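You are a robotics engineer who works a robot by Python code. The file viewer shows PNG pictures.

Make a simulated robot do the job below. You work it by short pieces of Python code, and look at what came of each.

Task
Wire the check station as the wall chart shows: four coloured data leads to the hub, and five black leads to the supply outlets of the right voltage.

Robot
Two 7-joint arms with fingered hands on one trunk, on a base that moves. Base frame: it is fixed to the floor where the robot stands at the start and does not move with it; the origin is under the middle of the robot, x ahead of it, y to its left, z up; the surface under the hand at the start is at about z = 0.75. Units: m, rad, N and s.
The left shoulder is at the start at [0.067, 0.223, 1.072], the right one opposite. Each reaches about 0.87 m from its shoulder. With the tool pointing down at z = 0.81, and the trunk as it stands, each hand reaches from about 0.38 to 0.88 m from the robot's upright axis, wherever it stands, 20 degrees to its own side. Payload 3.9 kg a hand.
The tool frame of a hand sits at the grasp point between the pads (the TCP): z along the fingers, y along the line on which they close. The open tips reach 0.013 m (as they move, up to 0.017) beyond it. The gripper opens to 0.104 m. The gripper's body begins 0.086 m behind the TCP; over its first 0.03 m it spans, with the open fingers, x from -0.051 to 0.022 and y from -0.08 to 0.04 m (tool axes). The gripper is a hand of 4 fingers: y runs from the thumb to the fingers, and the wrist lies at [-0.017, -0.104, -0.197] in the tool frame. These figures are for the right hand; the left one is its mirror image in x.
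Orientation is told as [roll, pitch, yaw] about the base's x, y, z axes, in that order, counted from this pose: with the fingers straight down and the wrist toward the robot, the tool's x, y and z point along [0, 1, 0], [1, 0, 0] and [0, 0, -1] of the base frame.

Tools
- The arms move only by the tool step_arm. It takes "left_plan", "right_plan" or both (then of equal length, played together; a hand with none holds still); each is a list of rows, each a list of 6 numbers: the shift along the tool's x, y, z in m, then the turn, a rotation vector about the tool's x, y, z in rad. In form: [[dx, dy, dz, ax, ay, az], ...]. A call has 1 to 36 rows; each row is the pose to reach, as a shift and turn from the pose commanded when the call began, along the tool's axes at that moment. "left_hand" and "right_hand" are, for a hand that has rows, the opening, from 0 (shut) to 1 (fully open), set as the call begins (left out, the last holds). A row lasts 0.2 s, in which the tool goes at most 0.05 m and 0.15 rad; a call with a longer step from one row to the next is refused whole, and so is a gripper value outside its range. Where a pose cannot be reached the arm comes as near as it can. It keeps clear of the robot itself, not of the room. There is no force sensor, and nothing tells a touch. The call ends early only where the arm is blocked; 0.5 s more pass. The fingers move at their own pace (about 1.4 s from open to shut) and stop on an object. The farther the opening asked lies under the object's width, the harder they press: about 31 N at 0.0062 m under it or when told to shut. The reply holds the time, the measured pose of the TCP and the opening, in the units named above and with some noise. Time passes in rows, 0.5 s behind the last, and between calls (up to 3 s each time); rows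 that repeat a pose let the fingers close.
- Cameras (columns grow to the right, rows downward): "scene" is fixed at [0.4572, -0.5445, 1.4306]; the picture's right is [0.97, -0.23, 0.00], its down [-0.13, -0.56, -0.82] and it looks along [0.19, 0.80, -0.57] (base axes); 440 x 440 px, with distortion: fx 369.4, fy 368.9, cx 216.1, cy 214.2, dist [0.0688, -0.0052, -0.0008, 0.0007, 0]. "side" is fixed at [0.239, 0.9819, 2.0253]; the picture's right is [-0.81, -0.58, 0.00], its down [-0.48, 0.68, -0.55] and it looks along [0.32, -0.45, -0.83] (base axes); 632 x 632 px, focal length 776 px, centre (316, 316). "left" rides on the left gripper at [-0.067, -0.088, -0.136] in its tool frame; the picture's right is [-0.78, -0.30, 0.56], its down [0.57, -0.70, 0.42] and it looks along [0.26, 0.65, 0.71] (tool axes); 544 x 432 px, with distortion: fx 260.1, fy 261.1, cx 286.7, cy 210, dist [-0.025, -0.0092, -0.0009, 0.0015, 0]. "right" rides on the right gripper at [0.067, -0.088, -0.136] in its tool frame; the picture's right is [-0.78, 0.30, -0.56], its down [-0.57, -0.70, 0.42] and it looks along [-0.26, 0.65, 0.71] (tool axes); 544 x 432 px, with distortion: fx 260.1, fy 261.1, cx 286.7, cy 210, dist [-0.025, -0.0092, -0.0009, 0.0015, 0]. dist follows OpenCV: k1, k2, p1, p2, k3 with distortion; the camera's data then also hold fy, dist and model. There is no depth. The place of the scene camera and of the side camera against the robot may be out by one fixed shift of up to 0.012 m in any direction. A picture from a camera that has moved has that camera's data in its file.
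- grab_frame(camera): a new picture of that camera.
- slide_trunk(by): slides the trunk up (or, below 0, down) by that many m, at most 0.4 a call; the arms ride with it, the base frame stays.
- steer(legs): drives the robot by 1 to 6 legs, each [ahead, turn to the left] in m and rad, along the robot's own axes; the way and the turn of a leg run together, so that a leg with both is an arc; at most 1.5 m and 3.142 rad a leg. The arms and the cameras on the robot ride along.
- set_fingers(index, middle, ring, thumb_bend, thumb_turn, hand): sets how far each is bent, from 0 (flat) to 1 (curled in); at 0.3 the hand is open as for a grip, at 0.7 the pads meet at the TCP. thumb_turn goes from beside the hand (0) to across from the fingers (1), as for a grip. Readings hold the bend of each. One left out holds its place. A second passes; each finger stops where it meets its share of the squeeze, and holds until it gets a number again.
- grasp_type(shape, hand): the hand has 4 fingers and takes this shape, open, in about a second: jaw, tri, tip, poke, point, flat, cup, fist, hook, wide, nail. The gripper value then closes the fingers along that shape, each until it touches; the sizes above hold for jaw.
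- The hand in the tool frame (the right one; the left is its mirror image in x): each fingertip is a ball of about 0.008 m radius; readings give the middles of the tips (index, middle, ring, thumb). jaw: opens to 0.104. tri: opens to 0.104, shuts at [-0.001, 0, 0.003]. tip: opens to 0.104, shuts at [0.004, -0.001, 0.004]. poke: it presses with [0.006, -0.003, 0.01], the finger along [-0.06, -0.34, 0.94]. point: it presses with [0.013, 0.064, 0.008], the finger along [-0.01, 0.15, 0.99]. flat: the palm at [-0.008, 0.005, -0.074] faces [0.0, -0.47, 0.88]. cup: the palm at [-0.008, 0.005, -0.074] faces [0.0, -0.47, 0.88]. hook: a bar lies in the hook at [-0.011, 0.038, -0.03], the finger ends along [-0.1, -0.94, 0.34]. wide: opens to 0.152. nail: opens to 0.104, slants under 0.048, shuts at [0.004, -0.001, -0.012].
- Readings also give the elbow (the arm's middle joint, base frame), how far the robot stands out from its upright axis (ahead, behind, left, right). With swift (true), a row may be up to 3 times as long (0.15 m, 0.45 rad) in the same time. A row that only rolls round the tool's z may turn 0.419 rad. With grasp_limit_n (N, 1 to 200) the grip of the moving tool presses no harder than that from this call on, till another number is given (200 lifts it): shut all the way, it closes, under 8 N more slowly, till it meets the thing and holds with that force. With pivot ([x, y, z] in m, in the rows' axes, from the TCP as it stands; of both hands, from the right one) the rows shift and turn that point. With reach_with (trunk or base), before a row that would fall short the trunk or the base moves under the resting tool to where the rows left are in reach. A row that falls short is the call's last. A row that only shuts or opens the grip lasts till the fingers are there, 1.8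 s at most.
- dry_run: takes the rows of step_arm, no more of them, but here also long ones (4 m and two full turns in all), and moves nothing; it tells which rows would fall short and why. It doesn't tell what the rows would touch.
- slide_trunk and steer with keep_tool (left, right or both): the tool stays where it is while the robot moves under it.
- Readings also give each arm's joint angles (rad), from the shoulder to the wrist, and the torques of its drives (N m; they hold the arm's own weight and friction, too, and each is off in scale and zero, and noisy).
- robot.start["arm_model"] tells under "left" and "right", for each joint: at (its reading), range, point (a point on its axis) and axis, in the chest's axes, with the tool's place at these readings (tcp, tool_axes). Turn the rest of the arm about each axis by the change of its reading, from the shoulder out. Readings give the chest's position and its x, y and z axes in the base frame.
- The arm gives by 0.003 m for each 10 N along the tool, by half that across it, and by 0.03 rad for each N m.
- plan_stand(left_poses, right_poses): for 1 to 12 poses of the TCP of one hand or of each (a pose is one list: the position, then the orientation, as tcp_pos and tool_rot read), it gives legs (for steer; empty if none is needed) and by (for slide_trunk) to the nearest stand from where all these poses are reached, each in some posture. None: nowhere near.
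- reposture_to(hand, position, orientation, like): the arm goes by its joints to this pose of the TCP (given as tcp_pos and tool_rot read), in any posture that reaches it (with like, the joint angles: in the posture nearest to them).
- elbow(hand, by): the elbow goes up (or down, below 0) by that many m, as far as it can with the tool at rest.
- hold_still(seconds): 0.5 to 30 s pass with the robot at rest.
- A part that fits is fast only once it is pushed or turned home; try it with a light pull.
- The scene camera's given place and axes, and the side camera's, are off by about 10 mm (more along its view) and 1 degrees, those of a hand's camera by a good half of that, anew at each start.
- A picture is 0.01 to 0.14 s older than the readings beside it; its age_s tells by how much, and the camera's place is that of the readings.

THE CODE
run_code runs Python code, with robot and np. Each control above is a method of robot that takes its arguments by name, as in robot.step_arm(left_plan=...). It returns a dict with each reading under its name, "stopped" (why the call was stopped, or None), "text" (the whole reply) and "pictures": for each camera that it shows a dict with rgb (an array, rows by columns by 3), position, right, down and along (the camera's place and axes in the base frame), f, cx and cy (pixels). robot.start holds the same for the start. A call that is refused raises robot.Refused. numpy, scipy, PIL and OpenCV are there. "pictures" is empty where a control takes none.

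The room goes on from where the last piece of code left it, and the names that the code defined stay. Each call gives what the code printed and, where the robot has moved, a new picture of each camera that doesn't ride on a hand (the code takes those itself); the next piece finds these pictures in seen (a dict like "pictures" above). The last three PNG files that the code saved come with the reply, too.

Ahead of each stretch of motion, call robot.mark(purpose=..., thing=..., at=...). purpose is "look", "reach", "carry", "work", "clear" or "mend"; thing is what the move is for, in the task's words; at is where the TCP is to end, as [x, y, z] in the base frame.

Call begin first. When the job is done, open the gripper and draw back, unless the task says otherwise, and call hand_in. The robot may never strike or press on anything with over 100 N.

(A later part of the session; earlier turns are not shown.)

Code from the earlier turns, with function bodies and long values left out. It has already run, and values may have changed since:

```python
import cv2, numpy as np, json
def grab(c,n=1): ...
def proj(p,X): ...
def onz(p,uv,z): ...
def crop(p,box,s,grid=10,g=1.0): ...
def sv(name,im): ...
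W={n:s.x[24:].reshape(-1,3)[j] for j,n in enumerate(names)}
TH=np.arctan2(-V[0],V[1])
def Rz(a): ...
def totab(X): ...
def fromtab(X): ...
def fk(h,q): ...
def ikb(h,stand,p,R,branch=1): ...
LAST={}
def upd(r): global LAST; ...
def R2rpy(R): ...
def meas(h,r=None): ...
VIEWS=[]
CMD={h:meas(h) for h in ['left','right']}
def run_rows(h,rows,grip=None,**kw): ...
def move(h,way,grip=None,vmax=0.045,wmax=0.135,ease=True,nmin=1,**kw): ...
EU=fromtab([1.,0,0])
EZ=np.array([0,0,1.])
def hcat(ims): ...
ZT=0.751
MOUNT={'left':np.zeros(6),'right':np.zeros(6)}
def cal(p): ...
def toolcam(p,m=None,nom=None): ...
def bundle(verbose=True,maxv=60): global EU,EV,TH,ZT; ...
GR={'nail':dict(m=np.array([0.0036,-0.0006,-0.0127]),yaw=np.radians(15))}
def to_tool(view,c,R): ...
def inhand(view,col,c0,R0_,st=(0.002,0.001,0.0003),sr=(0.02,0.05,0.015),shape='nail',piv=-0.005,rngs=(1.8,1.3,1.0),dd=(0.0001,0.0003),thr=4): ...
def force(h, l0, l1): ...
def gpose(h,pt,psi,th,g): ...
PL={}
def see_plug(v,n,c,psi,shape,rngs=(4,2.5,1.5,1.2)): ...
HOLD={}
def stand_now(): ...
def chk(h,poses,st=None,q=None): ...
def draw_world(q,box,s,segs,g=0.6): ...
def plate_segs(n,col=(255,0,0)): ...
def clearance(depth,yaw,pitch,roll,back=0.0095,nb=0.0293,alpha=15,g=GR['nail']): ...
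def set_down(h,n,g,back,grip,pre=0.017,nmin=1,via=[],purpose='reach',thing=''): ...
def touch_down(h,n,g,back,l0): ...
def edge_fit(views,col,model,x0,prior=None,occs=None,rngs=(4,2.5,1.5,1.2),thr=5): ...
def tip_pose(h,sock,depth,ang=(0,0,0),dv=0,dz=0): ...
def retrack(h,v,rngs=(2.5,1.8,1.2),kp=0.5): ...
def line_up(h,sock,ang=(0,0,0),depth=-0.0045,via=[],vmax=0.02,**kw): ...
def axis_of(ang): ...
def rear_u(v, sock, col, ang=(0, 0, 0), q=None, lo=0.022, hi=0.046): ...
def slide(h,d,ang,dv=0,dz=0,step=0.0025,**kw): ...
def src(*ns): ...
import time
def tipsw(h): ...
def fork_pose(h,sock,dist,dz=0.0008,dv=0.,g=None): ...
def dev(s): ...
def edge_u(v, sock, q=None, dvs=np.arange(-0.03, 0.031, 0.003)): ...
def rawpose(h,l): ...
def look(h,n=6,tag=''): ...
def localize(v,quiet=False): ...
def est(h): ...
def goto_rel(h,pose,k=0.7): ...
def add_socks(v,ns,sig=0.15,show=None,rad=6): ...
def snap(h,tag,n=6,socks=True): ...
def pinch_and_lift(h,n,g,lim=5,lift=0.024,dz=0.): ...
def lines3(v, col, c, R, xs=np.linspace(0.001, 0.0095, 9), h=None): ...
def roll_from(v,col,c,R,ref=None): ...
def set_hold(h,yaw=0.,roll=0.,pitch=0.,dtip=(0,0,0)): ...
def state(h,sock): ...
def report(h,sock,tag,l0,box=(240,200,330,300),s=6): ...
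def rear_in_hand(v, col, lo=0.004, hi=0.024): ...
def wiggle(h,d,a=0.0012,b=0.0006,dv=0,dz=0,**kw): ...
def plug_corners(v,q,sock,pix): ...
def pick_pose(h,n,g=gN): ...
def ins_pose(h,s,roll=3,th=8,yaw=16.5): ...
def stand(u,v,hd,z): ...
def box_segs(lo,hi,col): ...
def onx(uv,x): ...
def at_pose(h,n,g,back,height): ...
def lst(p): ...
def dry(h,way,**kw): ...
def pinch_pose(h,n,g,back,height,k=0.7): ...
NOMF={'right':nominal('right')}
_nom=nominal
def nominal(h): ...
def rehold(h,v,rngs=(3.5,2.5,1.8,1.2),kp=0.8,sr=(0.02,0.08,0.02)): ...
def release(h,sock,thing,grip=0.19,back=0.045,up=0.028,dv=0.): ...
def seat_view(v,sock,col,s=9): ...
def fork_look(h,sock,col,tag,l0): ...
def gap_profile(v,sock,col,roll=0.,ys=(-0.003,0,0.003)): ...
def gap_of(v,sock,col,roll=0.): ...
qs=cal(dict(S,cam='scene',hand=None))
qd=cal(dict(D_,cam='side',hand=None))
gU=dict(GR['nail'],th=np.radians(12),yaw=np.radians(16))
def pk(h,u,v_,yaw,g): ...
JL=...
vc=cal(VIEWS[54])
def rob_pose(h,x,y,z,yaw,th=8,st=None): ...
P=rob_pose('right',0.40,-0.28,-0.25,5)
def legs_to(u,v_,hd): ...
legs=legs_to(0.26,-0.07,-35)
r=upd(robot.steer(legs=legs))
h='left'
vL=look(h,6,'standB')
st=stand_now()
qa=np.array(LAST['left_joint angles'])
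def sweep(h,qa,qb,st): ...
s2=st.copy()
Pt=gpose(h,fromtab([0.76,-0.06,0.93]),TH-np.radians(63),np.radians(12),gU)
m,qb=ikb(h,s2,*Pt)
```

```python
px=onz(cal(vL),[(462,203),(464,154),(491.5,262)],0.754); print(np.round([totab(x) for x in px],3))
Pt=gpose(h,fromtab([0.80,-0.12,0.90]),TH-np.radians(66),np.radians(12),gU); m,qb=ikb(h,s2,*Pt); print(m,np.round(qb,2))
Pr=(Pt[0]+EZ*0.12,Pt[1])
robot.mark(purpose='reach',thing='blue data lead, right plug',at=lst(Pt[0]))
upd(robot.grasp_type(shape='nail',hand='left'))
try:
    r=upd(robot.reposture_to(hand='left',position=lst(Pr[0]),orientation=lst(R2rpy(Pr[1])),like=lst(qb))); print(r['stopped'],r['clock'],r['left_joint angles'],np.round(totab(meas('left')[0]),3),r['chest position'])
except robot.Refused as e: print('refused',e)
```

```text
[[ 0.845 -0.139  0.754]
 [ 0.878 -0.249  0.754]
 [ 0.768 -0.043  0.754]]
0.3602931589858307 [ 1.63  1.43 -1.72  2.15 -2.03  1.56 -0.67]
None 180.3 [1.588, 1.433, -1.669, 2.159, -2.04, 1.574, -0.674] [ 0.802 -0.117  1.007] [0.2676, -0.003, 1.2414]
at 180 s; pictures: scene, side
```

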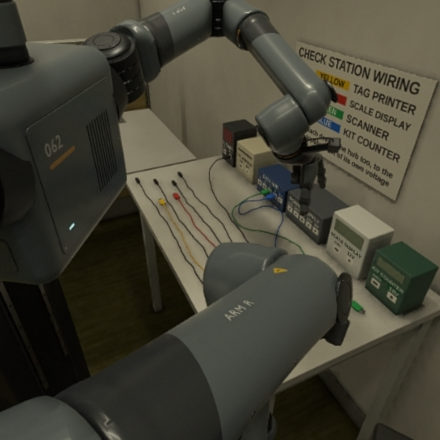

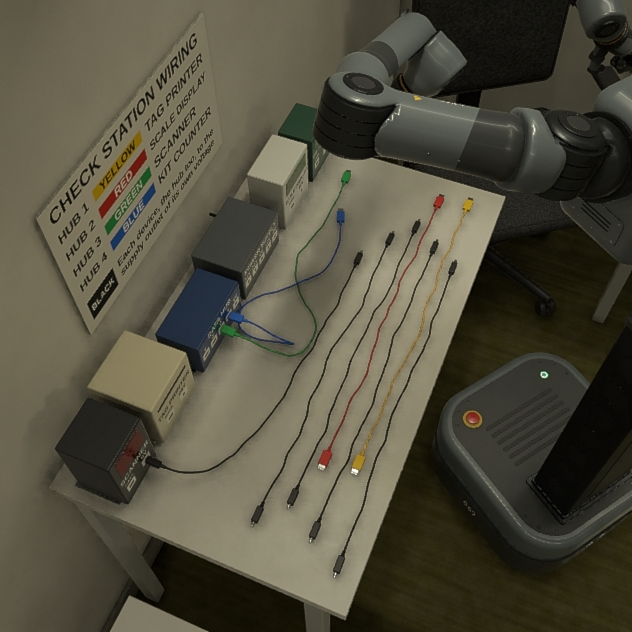

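```python
CMD['left']=meas('left')
S=grab('scene',8); qs=cal(dict(S,cam='scene',hand=None)); vL2=look(h,6,'high Br'); qc=cal(vL2); C=qc['position']
segs=[(C,C+qc['along']*0.02,(255,0,0)),(C,C+qc['right']*0.02,(0,255,0)),(C,C+qc['down']*0.02,(0,128,255))]
sv('a.png',hcat([draw_world(qs,(265,110,355,200),10,segs,0.5),crop(qs,(265,110,355,200),10,10,0.4)])); sv('b.png',draw_world(qc,(0,0,544,432),3,sum([plate_segs(s) for s in ('kcP','kcD','sdP','sdD','p5','p4','p3','p2','p1')],[]),0.7))
```

```text
at 180 s; pictures: a.png, b.png
```

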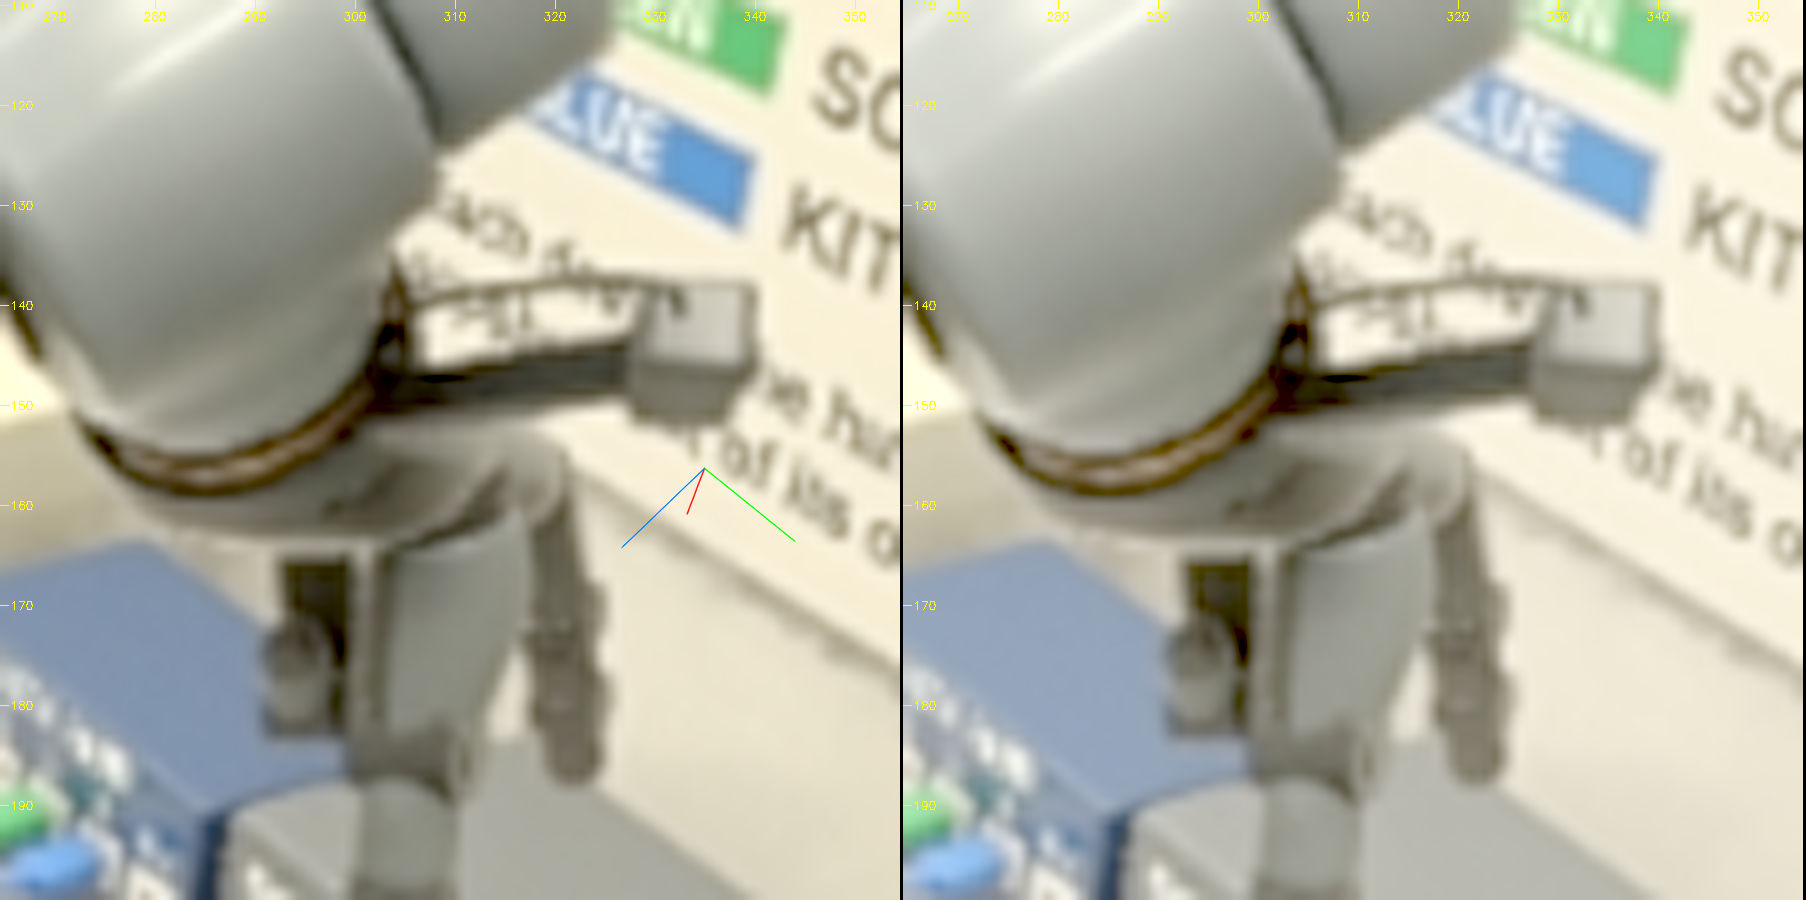

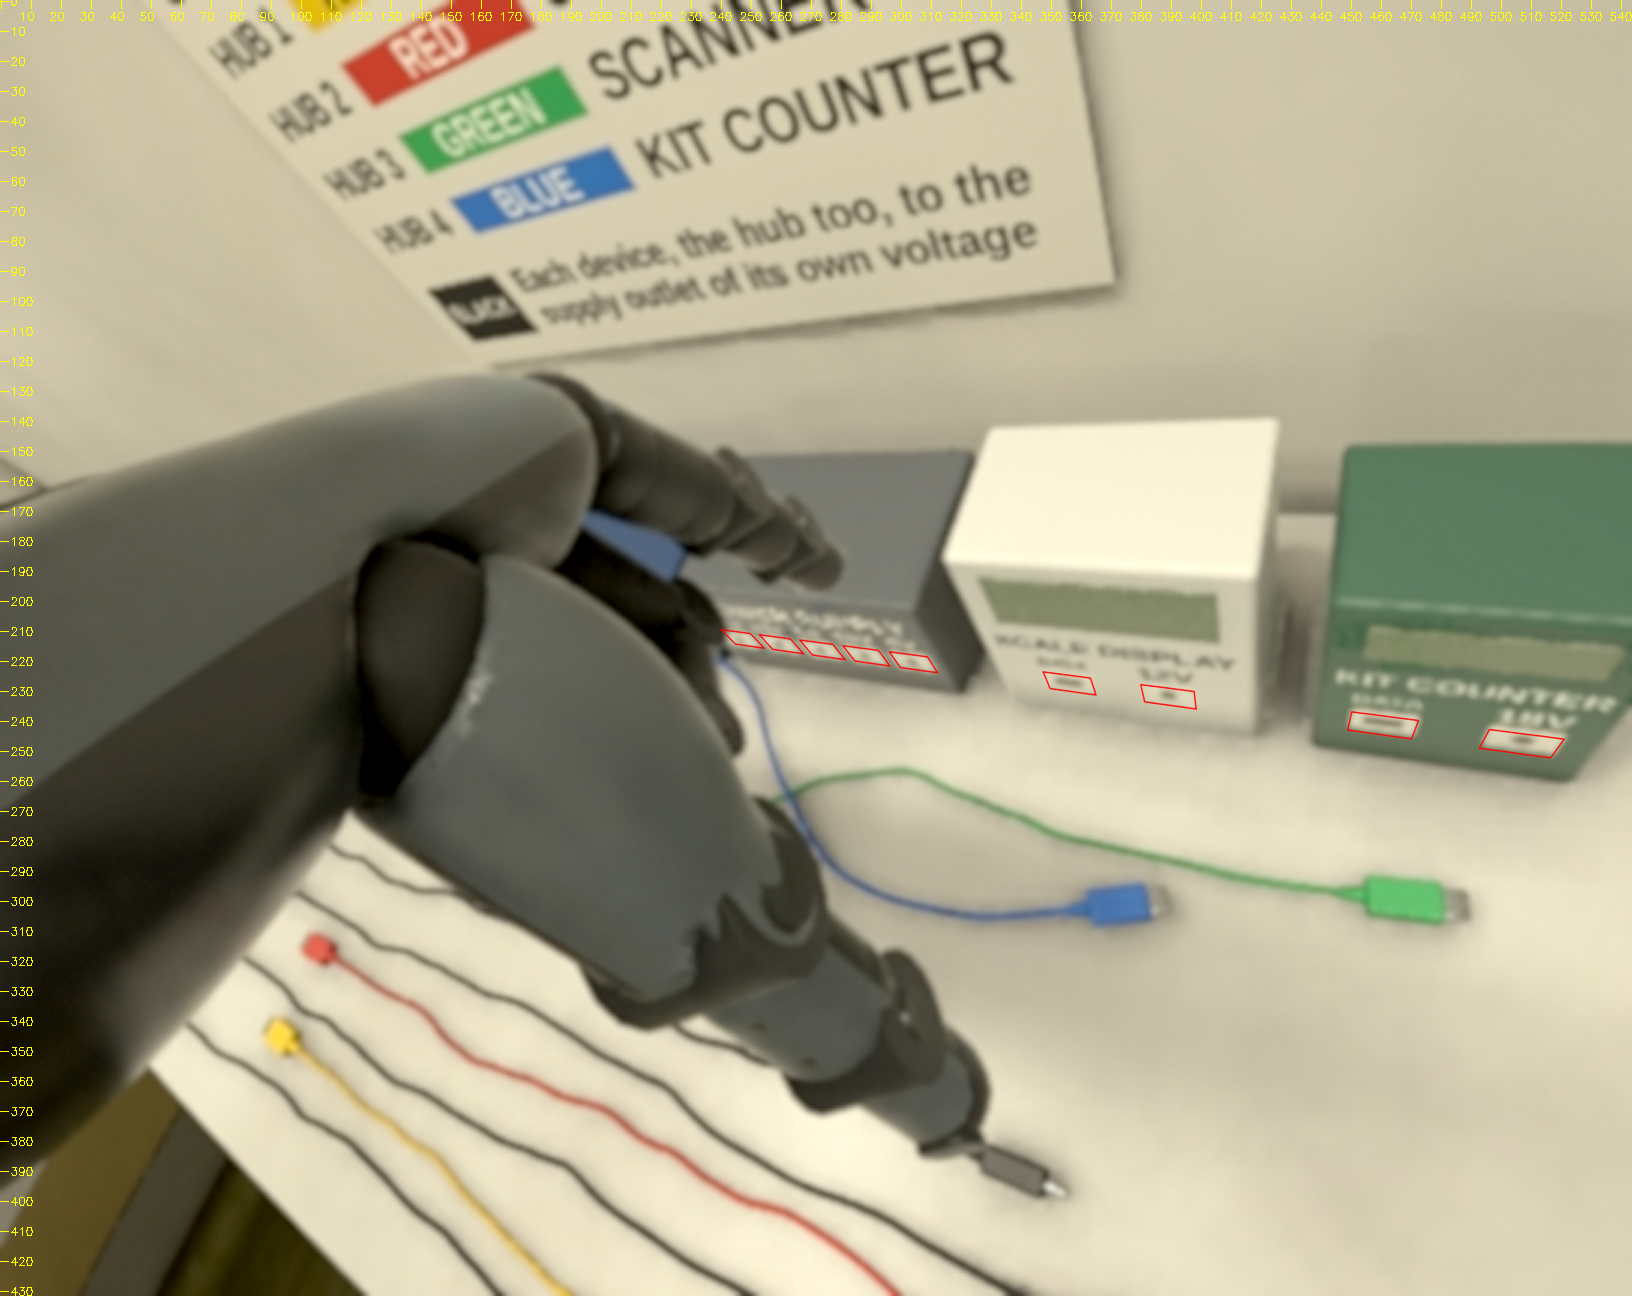

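```python
add_socks(vL2,['kcP','kcD','sdP','sdD','p5','p4','p3','p2'],sig=0.2)
r=upd(robot.slide_trunk(by=-0.12)); print(r['clock'],r['chest position'])
for hh in ('left','right'): CMD[hh]=(CMD[hh][0]-EZ*0.12,CMD[hh][1]); print(hh,np.round(totab(meas(hh)[0]-CMD[hh][0])*1e3,1))
vL3=look(h,8,'above Br'); add_socks(vL3,['kcP','kcD','sdP','sdD'],sig=0.2)
sv('b.png',draw_world(cal(vL3),(0,0,544,432),3,sum([plate_segs(s) for s in ('kcP','kcD','sdP','sdD','p5','p4','p3','p2','p1')],[]),0.7))
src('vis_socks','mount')
```

```text
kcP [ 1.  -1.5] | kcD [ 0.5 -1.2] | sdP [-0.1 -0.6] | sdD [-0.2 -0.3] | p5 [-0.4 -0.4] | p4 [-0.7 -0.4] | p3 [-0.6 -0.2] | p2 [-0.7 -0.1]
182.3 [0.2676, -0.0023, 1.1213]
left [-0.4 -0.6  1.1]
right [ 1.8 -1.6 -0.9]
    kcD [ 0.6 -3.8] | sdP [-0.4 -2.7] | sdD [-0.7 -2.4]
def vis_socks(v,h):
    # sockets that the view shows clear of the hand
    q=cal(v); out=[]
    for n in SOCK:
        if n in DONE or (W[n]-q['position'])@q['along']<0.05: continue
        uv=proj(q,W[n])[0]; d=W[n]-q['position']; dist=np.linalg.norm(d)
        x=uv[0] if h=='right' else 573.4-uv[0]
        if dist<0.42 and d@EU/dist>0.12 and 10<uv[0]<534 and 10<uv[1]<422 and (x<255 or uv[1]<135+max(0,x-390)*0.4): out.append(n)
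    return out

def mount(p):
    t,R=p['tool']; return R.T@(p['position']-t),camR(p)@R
at 182 s; pictures: scene, side, b.png
```

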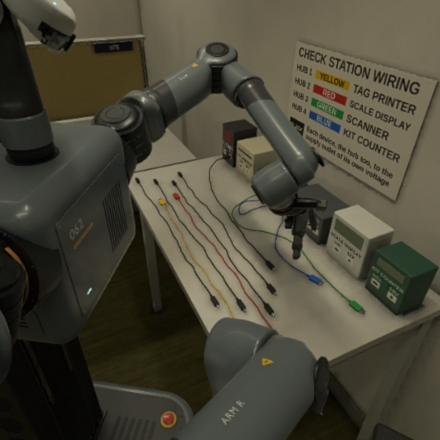

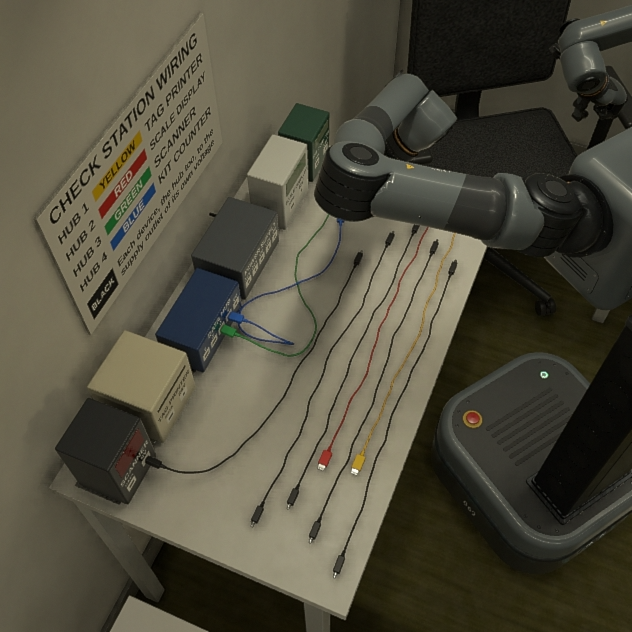

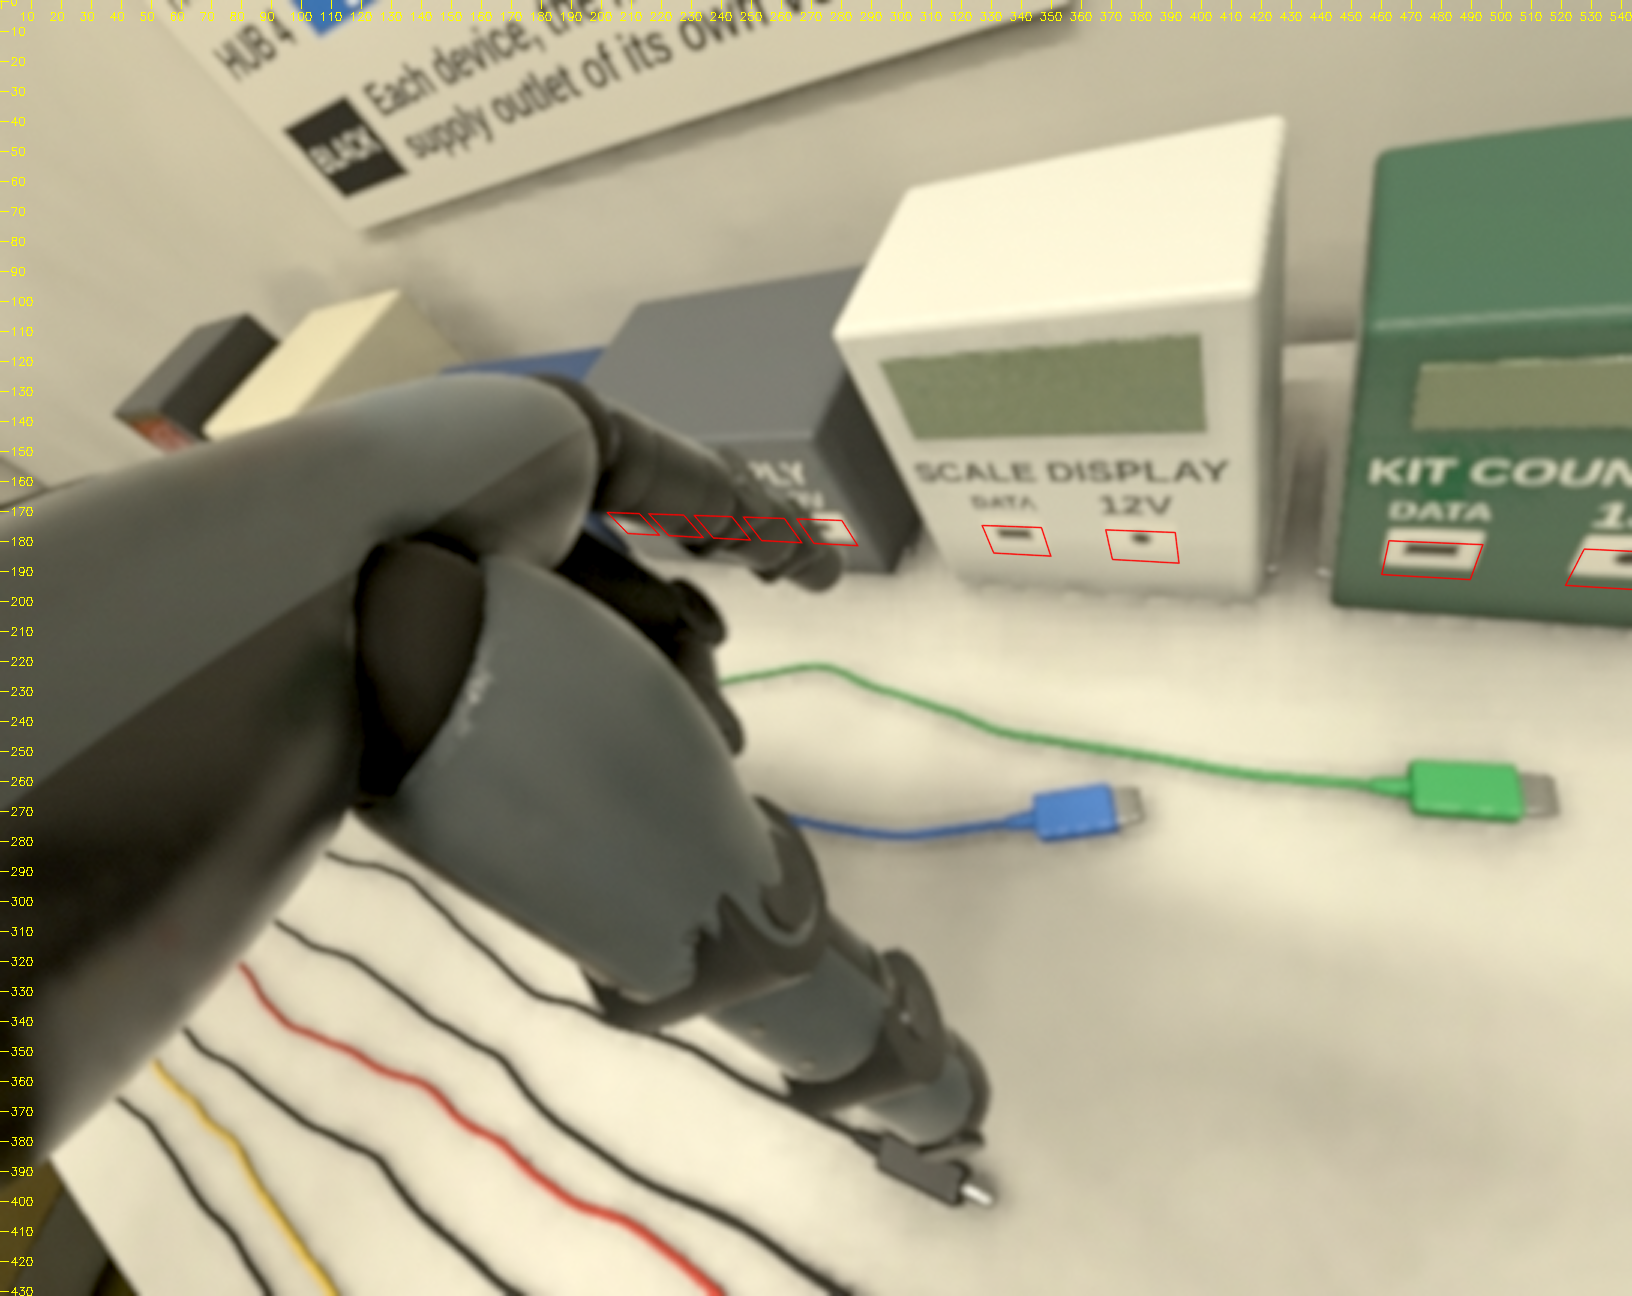

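```python
W_old={k:x.copy() for k,x in W.items()}; M_old={k:x.copy() for k,x in MOUNT.items()}
t0=time.time(); bundle(); print(time.time()-t0)
print({s:np.round(totab(W[s]-W_old[s])*1e3,1).tolist() for s in ('scD','h3','p3','sdD','kcD','kcP')})
localize(vL3); q=cal(vL3)
for n,px,yaw in (('Br',(358,270.5),-66),('Gr',(488,263.5),-80),('K2r',(307,390.5),-90)):
    c0=onz(q,px,ZT+0.006)[0]; c,psi,im=see_plug(vL3,n,c0,TH+np.radians(yaw),'nail',rngs=(6,4,2.5,1.5,1.2))
print([(p['id'],p['tag'],p.get('tipobs')) for p in VIEWS if p.get('tipobs')])
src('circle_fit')
```

```text
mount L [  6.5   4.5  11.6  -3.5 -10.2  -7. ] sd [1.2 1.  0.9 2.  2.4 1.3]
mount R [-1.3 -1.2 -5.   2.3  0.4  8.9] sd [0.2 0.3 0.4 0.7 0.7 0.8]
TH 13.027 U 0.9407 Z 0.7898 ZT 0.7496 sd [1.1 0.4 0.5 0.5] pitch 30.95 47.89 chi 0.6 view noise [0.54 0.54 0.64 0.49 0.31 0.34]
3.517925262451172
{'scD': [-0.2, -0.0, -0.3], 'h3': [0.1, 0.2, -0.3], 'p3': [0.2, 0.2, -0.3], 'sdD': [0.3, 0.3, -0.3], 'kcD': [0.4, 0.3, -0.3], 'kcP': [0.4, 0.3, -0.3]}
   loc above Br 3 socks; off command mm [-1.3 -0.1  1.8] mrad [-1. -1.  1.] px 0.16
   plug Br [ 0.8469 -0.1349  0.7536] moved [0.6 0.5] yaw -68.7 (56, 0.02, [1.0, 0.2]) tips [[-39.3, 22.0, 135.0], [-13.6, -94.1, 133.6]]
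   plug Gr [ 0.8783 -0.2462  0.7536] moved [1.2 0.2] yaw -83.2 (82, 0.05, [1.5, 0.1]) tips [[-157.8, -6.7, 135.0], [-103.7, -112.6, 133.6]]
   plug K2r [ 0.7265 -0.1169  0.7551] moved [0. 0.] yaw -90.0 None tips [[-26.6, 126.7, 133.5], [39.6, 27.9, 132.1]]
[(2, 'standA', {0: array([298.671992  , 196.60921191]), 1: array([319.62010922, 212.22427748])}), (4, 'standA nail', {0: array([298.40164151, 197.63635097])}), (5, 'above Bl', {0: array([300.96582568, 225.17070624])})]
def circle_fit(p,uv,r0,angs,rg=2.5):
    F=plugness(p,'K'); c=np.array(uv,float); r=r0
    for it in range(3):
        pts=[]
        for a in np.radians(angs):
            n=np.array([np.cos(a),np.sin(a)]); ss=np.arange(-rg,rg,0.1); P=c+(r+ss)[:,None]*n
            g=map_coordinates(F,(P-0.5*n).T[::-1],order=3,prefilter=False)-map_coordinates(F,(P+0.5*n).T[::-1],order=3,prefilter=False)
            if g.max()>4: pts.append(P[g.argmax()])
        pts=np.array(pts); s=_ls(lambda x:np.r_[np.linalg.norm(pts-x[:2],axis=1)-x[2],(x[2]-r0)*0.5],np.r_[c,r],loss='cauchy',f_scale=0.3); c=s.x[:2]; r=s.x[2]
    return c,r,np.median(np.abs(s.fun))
at 182 s; pictures: none, as the robot has not moved
```

```python
n='Br'; g=GR['usb']
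Pp=at_pose(h,n,g,0.009,0.028); print(chk(h,[Pp]))
move(h,[(Pp[0]+EZ*0.05-EU*0.008,Pp[1]),Pp],grip=0.235,nmin=7)
v=look(h,8,'pre Br'); add_socks(v,['kcD','sdP','sdD','kcP'],sig=0.2)
tc=toolcam(v); im=crop(v,(230,190,340,320),7,10,0.6)
for k,r_ in ((0,0.0066),(3,0.008)):
    T=v['tips'][k]; uv=proj(tc,T)[0]; rr=260*r_/np.linalg.norm(T-tc['position']); print(k,uv,rr); cv2.circle(im,(int((uv[0]-230+.5)*7),int((uv[1]-190+.5)*7)),int(rr*7),(255,128,0),1)
vr=[p for p in VIEWS if p['tag']=='pre Gl a'][0]; tcr=toolcam(vr); im2=crop(vr,(240,190,350,320),7,10,0.6)
for k,r_ in ((0,0.0066),(3,0.008)):
    T=vr['tips'][k]; uv=proj(tcr,T)[0]; rr=260*r_/np.linalg.norm(T-tcr['position']); print(k,uv,rr); cv2.circle(im2,(int((uv[0]-240+.5)*7),int((uv[1]-190+.5)*7)),int(rr*7),(255,128,0),1)
print(v['tips'][[0,3]],vr['tips'][[0,3]])
sv('a.png',hcat([im,im2])); sv('b.png',draw_world(cal(v),(0,0,544,432),3,sum([plate_segs(s) for s in ('kcP','kcD','sdP','sdD','p5','p4','p3','p2','p1')],[]),0.7))
```

```text
[0.6]
left rows 7 t 184.2 tab [ 0.8433 -0.1245  0.7642] err mm [-1.7 -0.6 -0.3] rot err [-0.005 -0.006  0.001] w 0.0235 margin 0.6 chest z 1.1213
    kcD [-2.7 -0.8] | sdP [-1.6 -0.6] | sdD [-1.2 -0.7]
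0 [267.00838465 223.31091411] 10.718379646060821
3 [270.63841234 278.63190214] 14.452924629480481
0 [299.38679946 228.82465368] 9.56353067952515
3 [295.74844877 285.20967582] 12.902561273519817
[[-0.0085  0.0152 -0.0131]
 [-0.0007 -0.0192 -0.0136]] [[ 0.0089  0.0184 -0.0116]
 [-0.0002 -0.0205 -0.0131]]
at 184 s; pictures: scene, side, a.png, b.png
```

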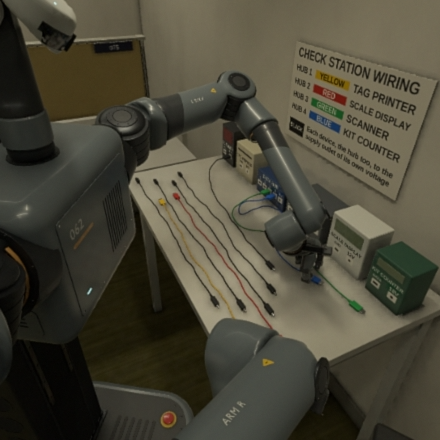

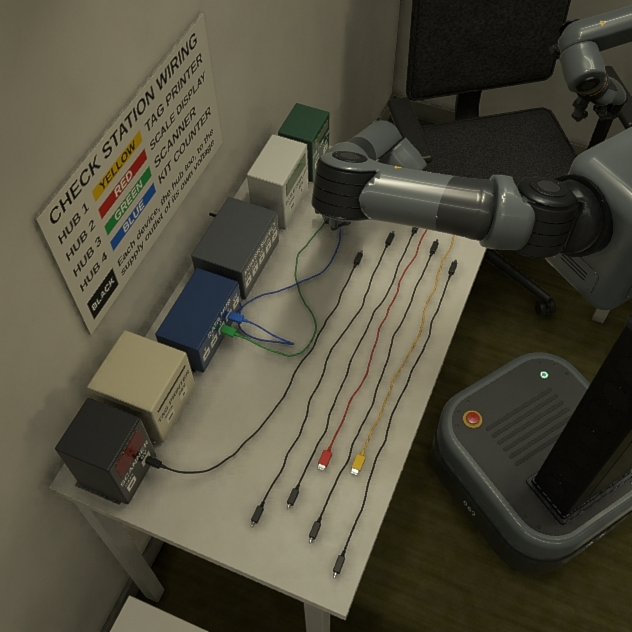

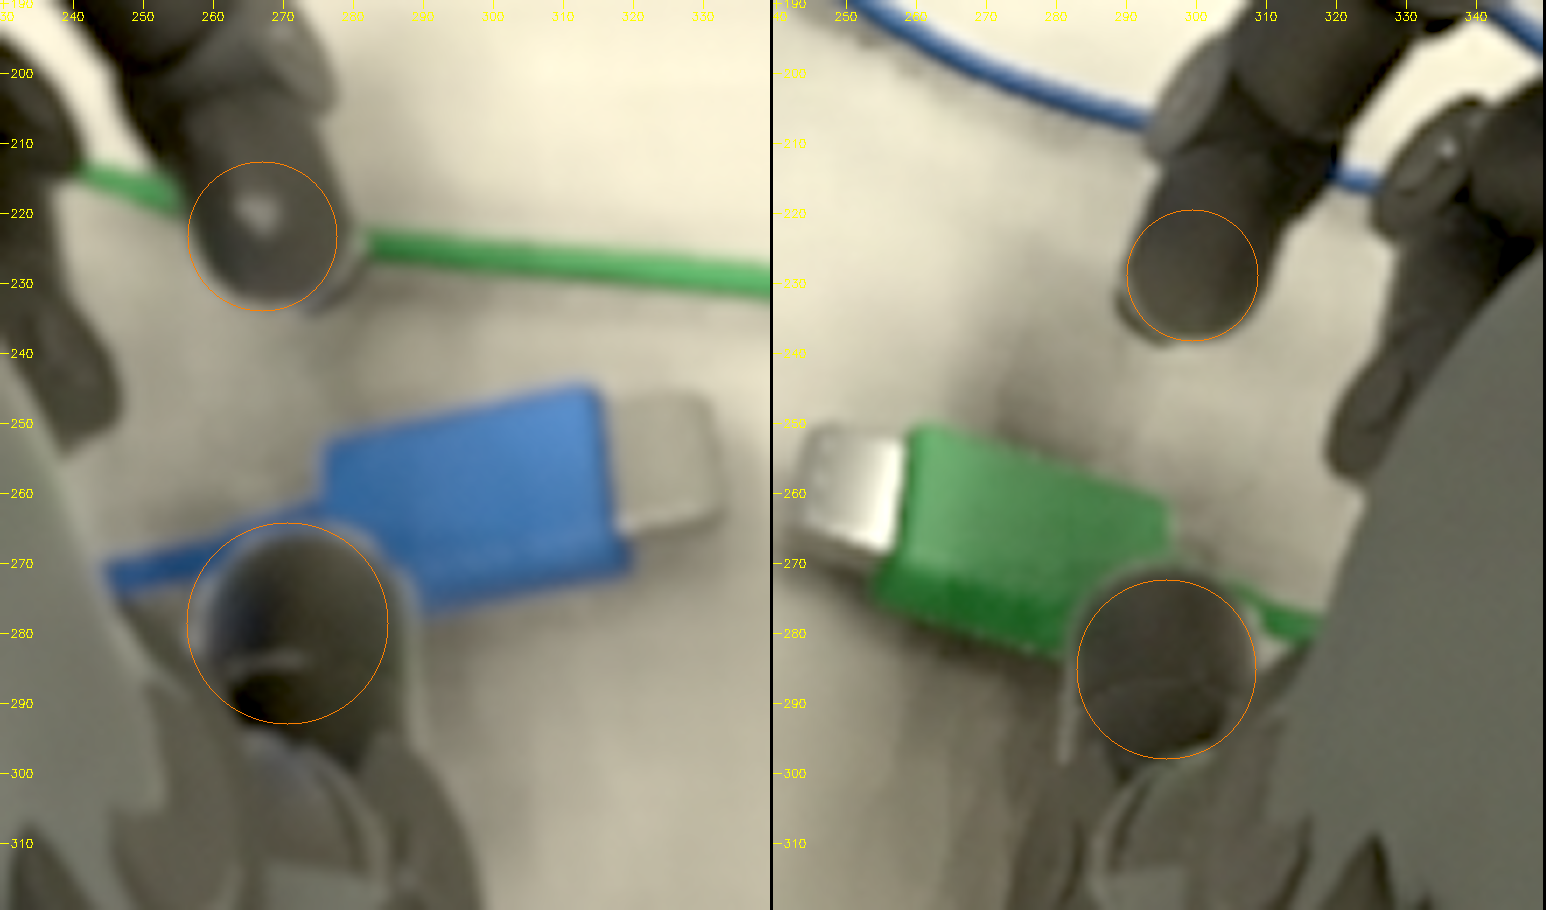

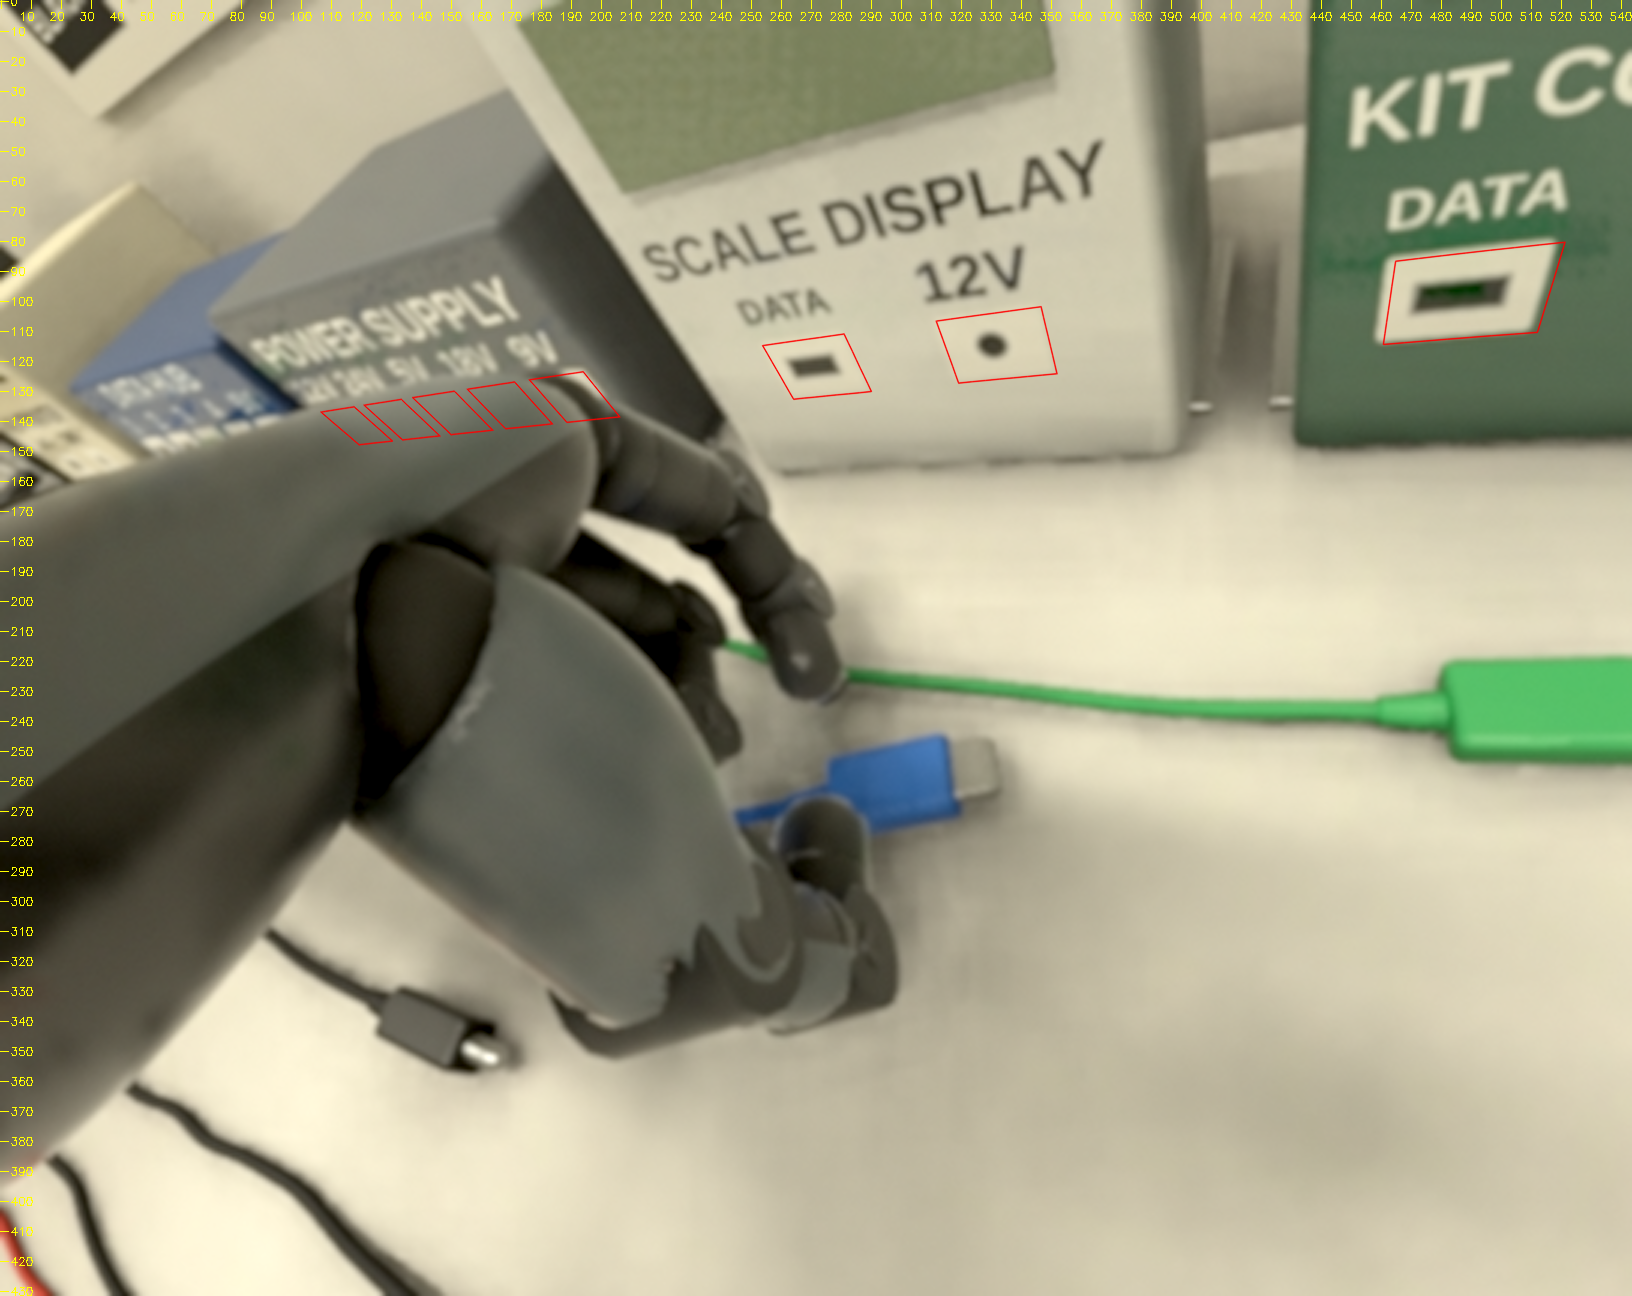

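```python
v['tipobs']={0:np.array([267.9,222.6]),3:np.array([272.6,278.6])}
bundle(); localize(v); c,psi,im1=see_plug(v,n,*PL[n],'nail',rngs=(6,4,2.5,1.5,1.2)); l0=LAST
move(h,[pinch_pose(h,n,g,0.0088,g['press'])],vmax=0.008); print('   force',force(h,l0,LAST))
v=snap(h,'down '+n,6); c,psi,im=see_plug(v,n,*PL[n],'nail')
sv('a.png',hcat([im1,im,crop(v,(230,190,340,320),5,10,0.6)]))
```

```text
mount L [ 5.7  4.7 11.8 -3.2 -9.4 -6.9] sd [0.4 0.4 0.7 1.5 1.6 1.2]
mount R [-1.3 -1.2 -5.1  2.4  0.4  8.9] sd [0.2 0.3 0.4 0.7 0.6 0.7]
TH 13.024 U 0.9406 Z 0.7900 ZT 0.7498 sd [0.9 0.3 0.4 0.5] pitch 30.93 47.86 chi 0.6 view noise [0.54 0.57 0.63 0.49 0.31 0.35]
   loc pre Br 3 socks; off command mm [-1.5 -1.2  0.6] mrad [-5. -6. -0.] px 0.1
   plug Br [ 0.8466 -0.134   0.7538] moved [-0.3  0.8] yaw -68.6 (80, 0.05, [0.8, 0.5]) tips [[-8.4, 16.6, 25.9], [-6.6, -18.6, 24.8]]
left rows 5 t 185.4 tab [ 0.8453 -0.1238  0.7446] err mm [-0.6 -1.4  2.1] rot err [-0.006 -0.004 -0.001] w 0.0248 margin 0.58 chest z 1.1193
   force [-0.9  0.2  6. ]
    hP(x) [0.1 0.7] | p1 [-1.1  0.3] | p2(x) [-1.2  0.2] | p3(x) [-1.3  0.3] | p4(x) [-1.1  0.3] | p5 [-0.9  0.6] | sdD [-1.2  1.2] | sdP [-1.3  1.4]
   loc down Br 4 socks; off command mm [-1.2 -1.7  3.5] mrad [-6. -4.  0.] px 0.25
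   plug Br [ 0.8465 -0.1341  0.7538] moved [-0.1 -0.1] yaw -69.1 (82, 0.04, [0.9, 0.6]) tips [[-10.1, 21.5, 5.6], [-7.6, -19.5, 5.8]]
at 185 s; pictures: scene, side, a.png
```

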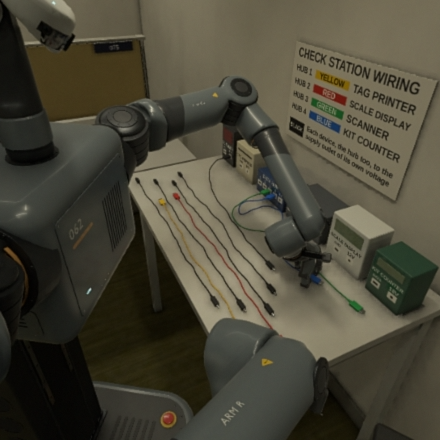

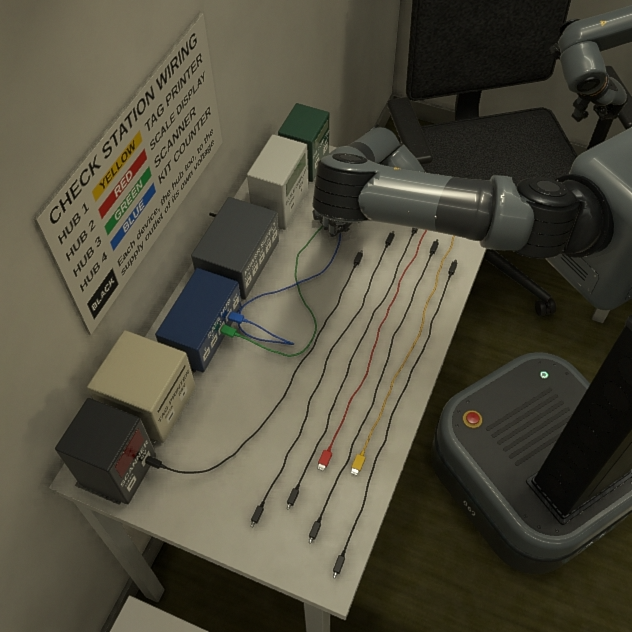

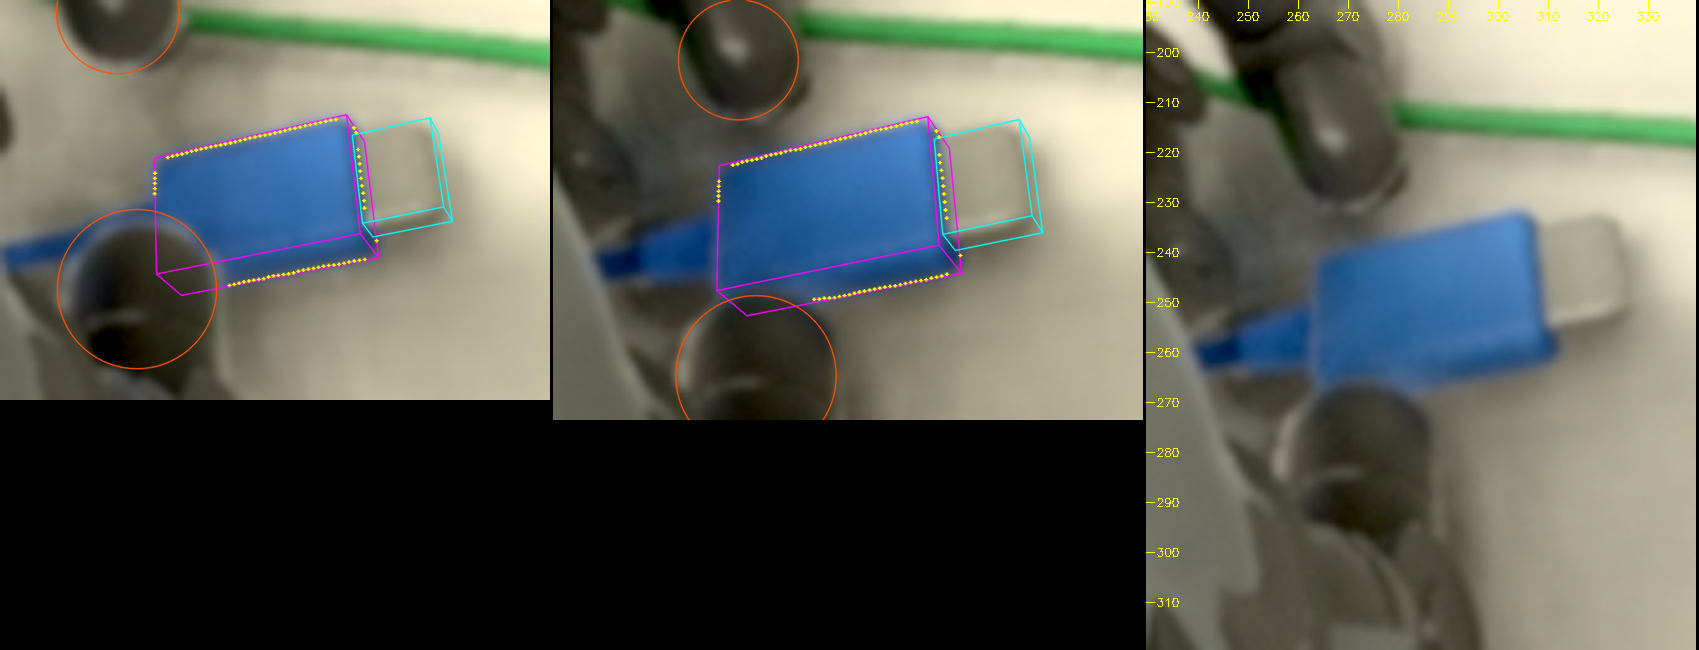

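```python
NOMF['left']=_nom('left')
BX={'right':(243,215,330,295),'left':(245,208,332,288)}
def pinch_and_lift(h,n,g,lim=5,lift=0.024):
    r=run_rows(h,[[0.]*6],grip=0,grasp_limit_n=lim)
    v=snap(h,'pinch '+n); c,psi,im=see_plug(v,n,*PL[n],g['shape'],rngs=(6,4,2.5,1.5,1.2)); cT,RT=to_tool(v,c,Rz(psi))
    c1,R1,_=inhand(v,n[0],cT,RT,shape=g['shape'],dd=(0.0005,0.0005),piv=-0.009)
    HOLD[h]=dict(n=n,cT=cT,RT=RT,c1=c1,R1=R1,c=cT,R=RT,g=g,ref=v,views=[v])
    r=move(h,[(CMD[h][0]+[0,0,lift],CMD[h][1])],vmax=0.008,ease=False)
    v2=snap(h,'lift '+n); im2=rehold(h,v2,kp=0.6 if n[0]!='K' else 0.8)
    print('   tips',np.round(v['tips'][[0,3]]*1e3,1).tolist(),np.round(v2['tips'][[0,3]]*1e3,1).tolist())
    return hcat([crop(v,BX[h],6,0,0.6),crop(v2,BX[h],6,0,0.6),im2])
robot.mark(purpose='carry',thing='blue data lead plug to the kit counter DATA socket',at=lst(ins_pose(h,'kcD',3,12,16)[0]))
sv('a.png',pinch_and_lift(h,n,g))
```

```text
left rows 1 t 186.1 tab [ 0.8438 -0.1247  0.7461] err mm [-2.1 -2.3  3.6] rot err [-0.007 -0.002  0.   ] w 0.0156 margin 0.58 chest z 1.1191
    hP(x) [0.  0.6] | p1 [-1.   0.2] | p2(x) [-1.2  0.2] | p3(x) [-1.2  0.1] | p4(x) [-1.1  0.1] | p5 [-0.9  0.4] | sdD [-1.2  1. ] | sdP [-1.2  1.2]
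   loc pinch Br 4 socks; off command mm [-1.5 -2.3  3.8] mrad [-7. -3.  0.] px 0.21
   plug Br [ 0.8474 -0.1342  0.7538] moved [ 0.9 -0.1] yaw -70.3 (64, 0.06, [1.2, 0.7]) tips [[-8.9, 14.1, 5.0], [-7.3, -17.1, 5.6]]
pinch Br shift mm [0.01 0.07 0.02] rot deg [0.1 1.1 0.3] dim [0.6 0.2] [(61, 0.07)] tip moved [-0.05  0.25 -0.58]
left rows 4 t 187.3 tab [ 0.8467 -0.1228  0.7664] err mm [ 0.8 -0.4 -0.1] rot err [-0.004 -0.002  0.   ] w 0.0119 margin 0.6 chest z 1.1193
    hP(x) [ 6.1 -4.9] | p1(x) [1.2 1.3] | p2(x) [-8.3 -6.7] | p3(x) [ 7.6 10.5] | p4(x) [15.1 17.6] | p5(x) [-10.5   0.3] | sdD [ 1.  -0.8] | sdP [ 1.1 -0.9] | kcD [ 1.3 -1.3]
   loc lift Br 3 socks; off command mm [-0.8 -1.   0.7] mrad [-4. -2. -1.] px 0.14
lift Br shift mm [ 0.3  -0.43 -0.01] rot deg [0.1 3.7 0.8] dim [0.1 1.6] [(54, 0.08)] tip moved [ 0.03  0.05 -2.11]
   in hand: tip moved [ 0.28 -0.71 -0.57] fit rpy [0.  2.7 0.5]
   tips [[-7.7, 12.7, -11.3], [-0.2, -17.6, -13.2]] [[-7.7, 10.2, -12.3], [0.5, -17.8, -13.4]]
at 187 s; pictures: scene, side, a.png
```

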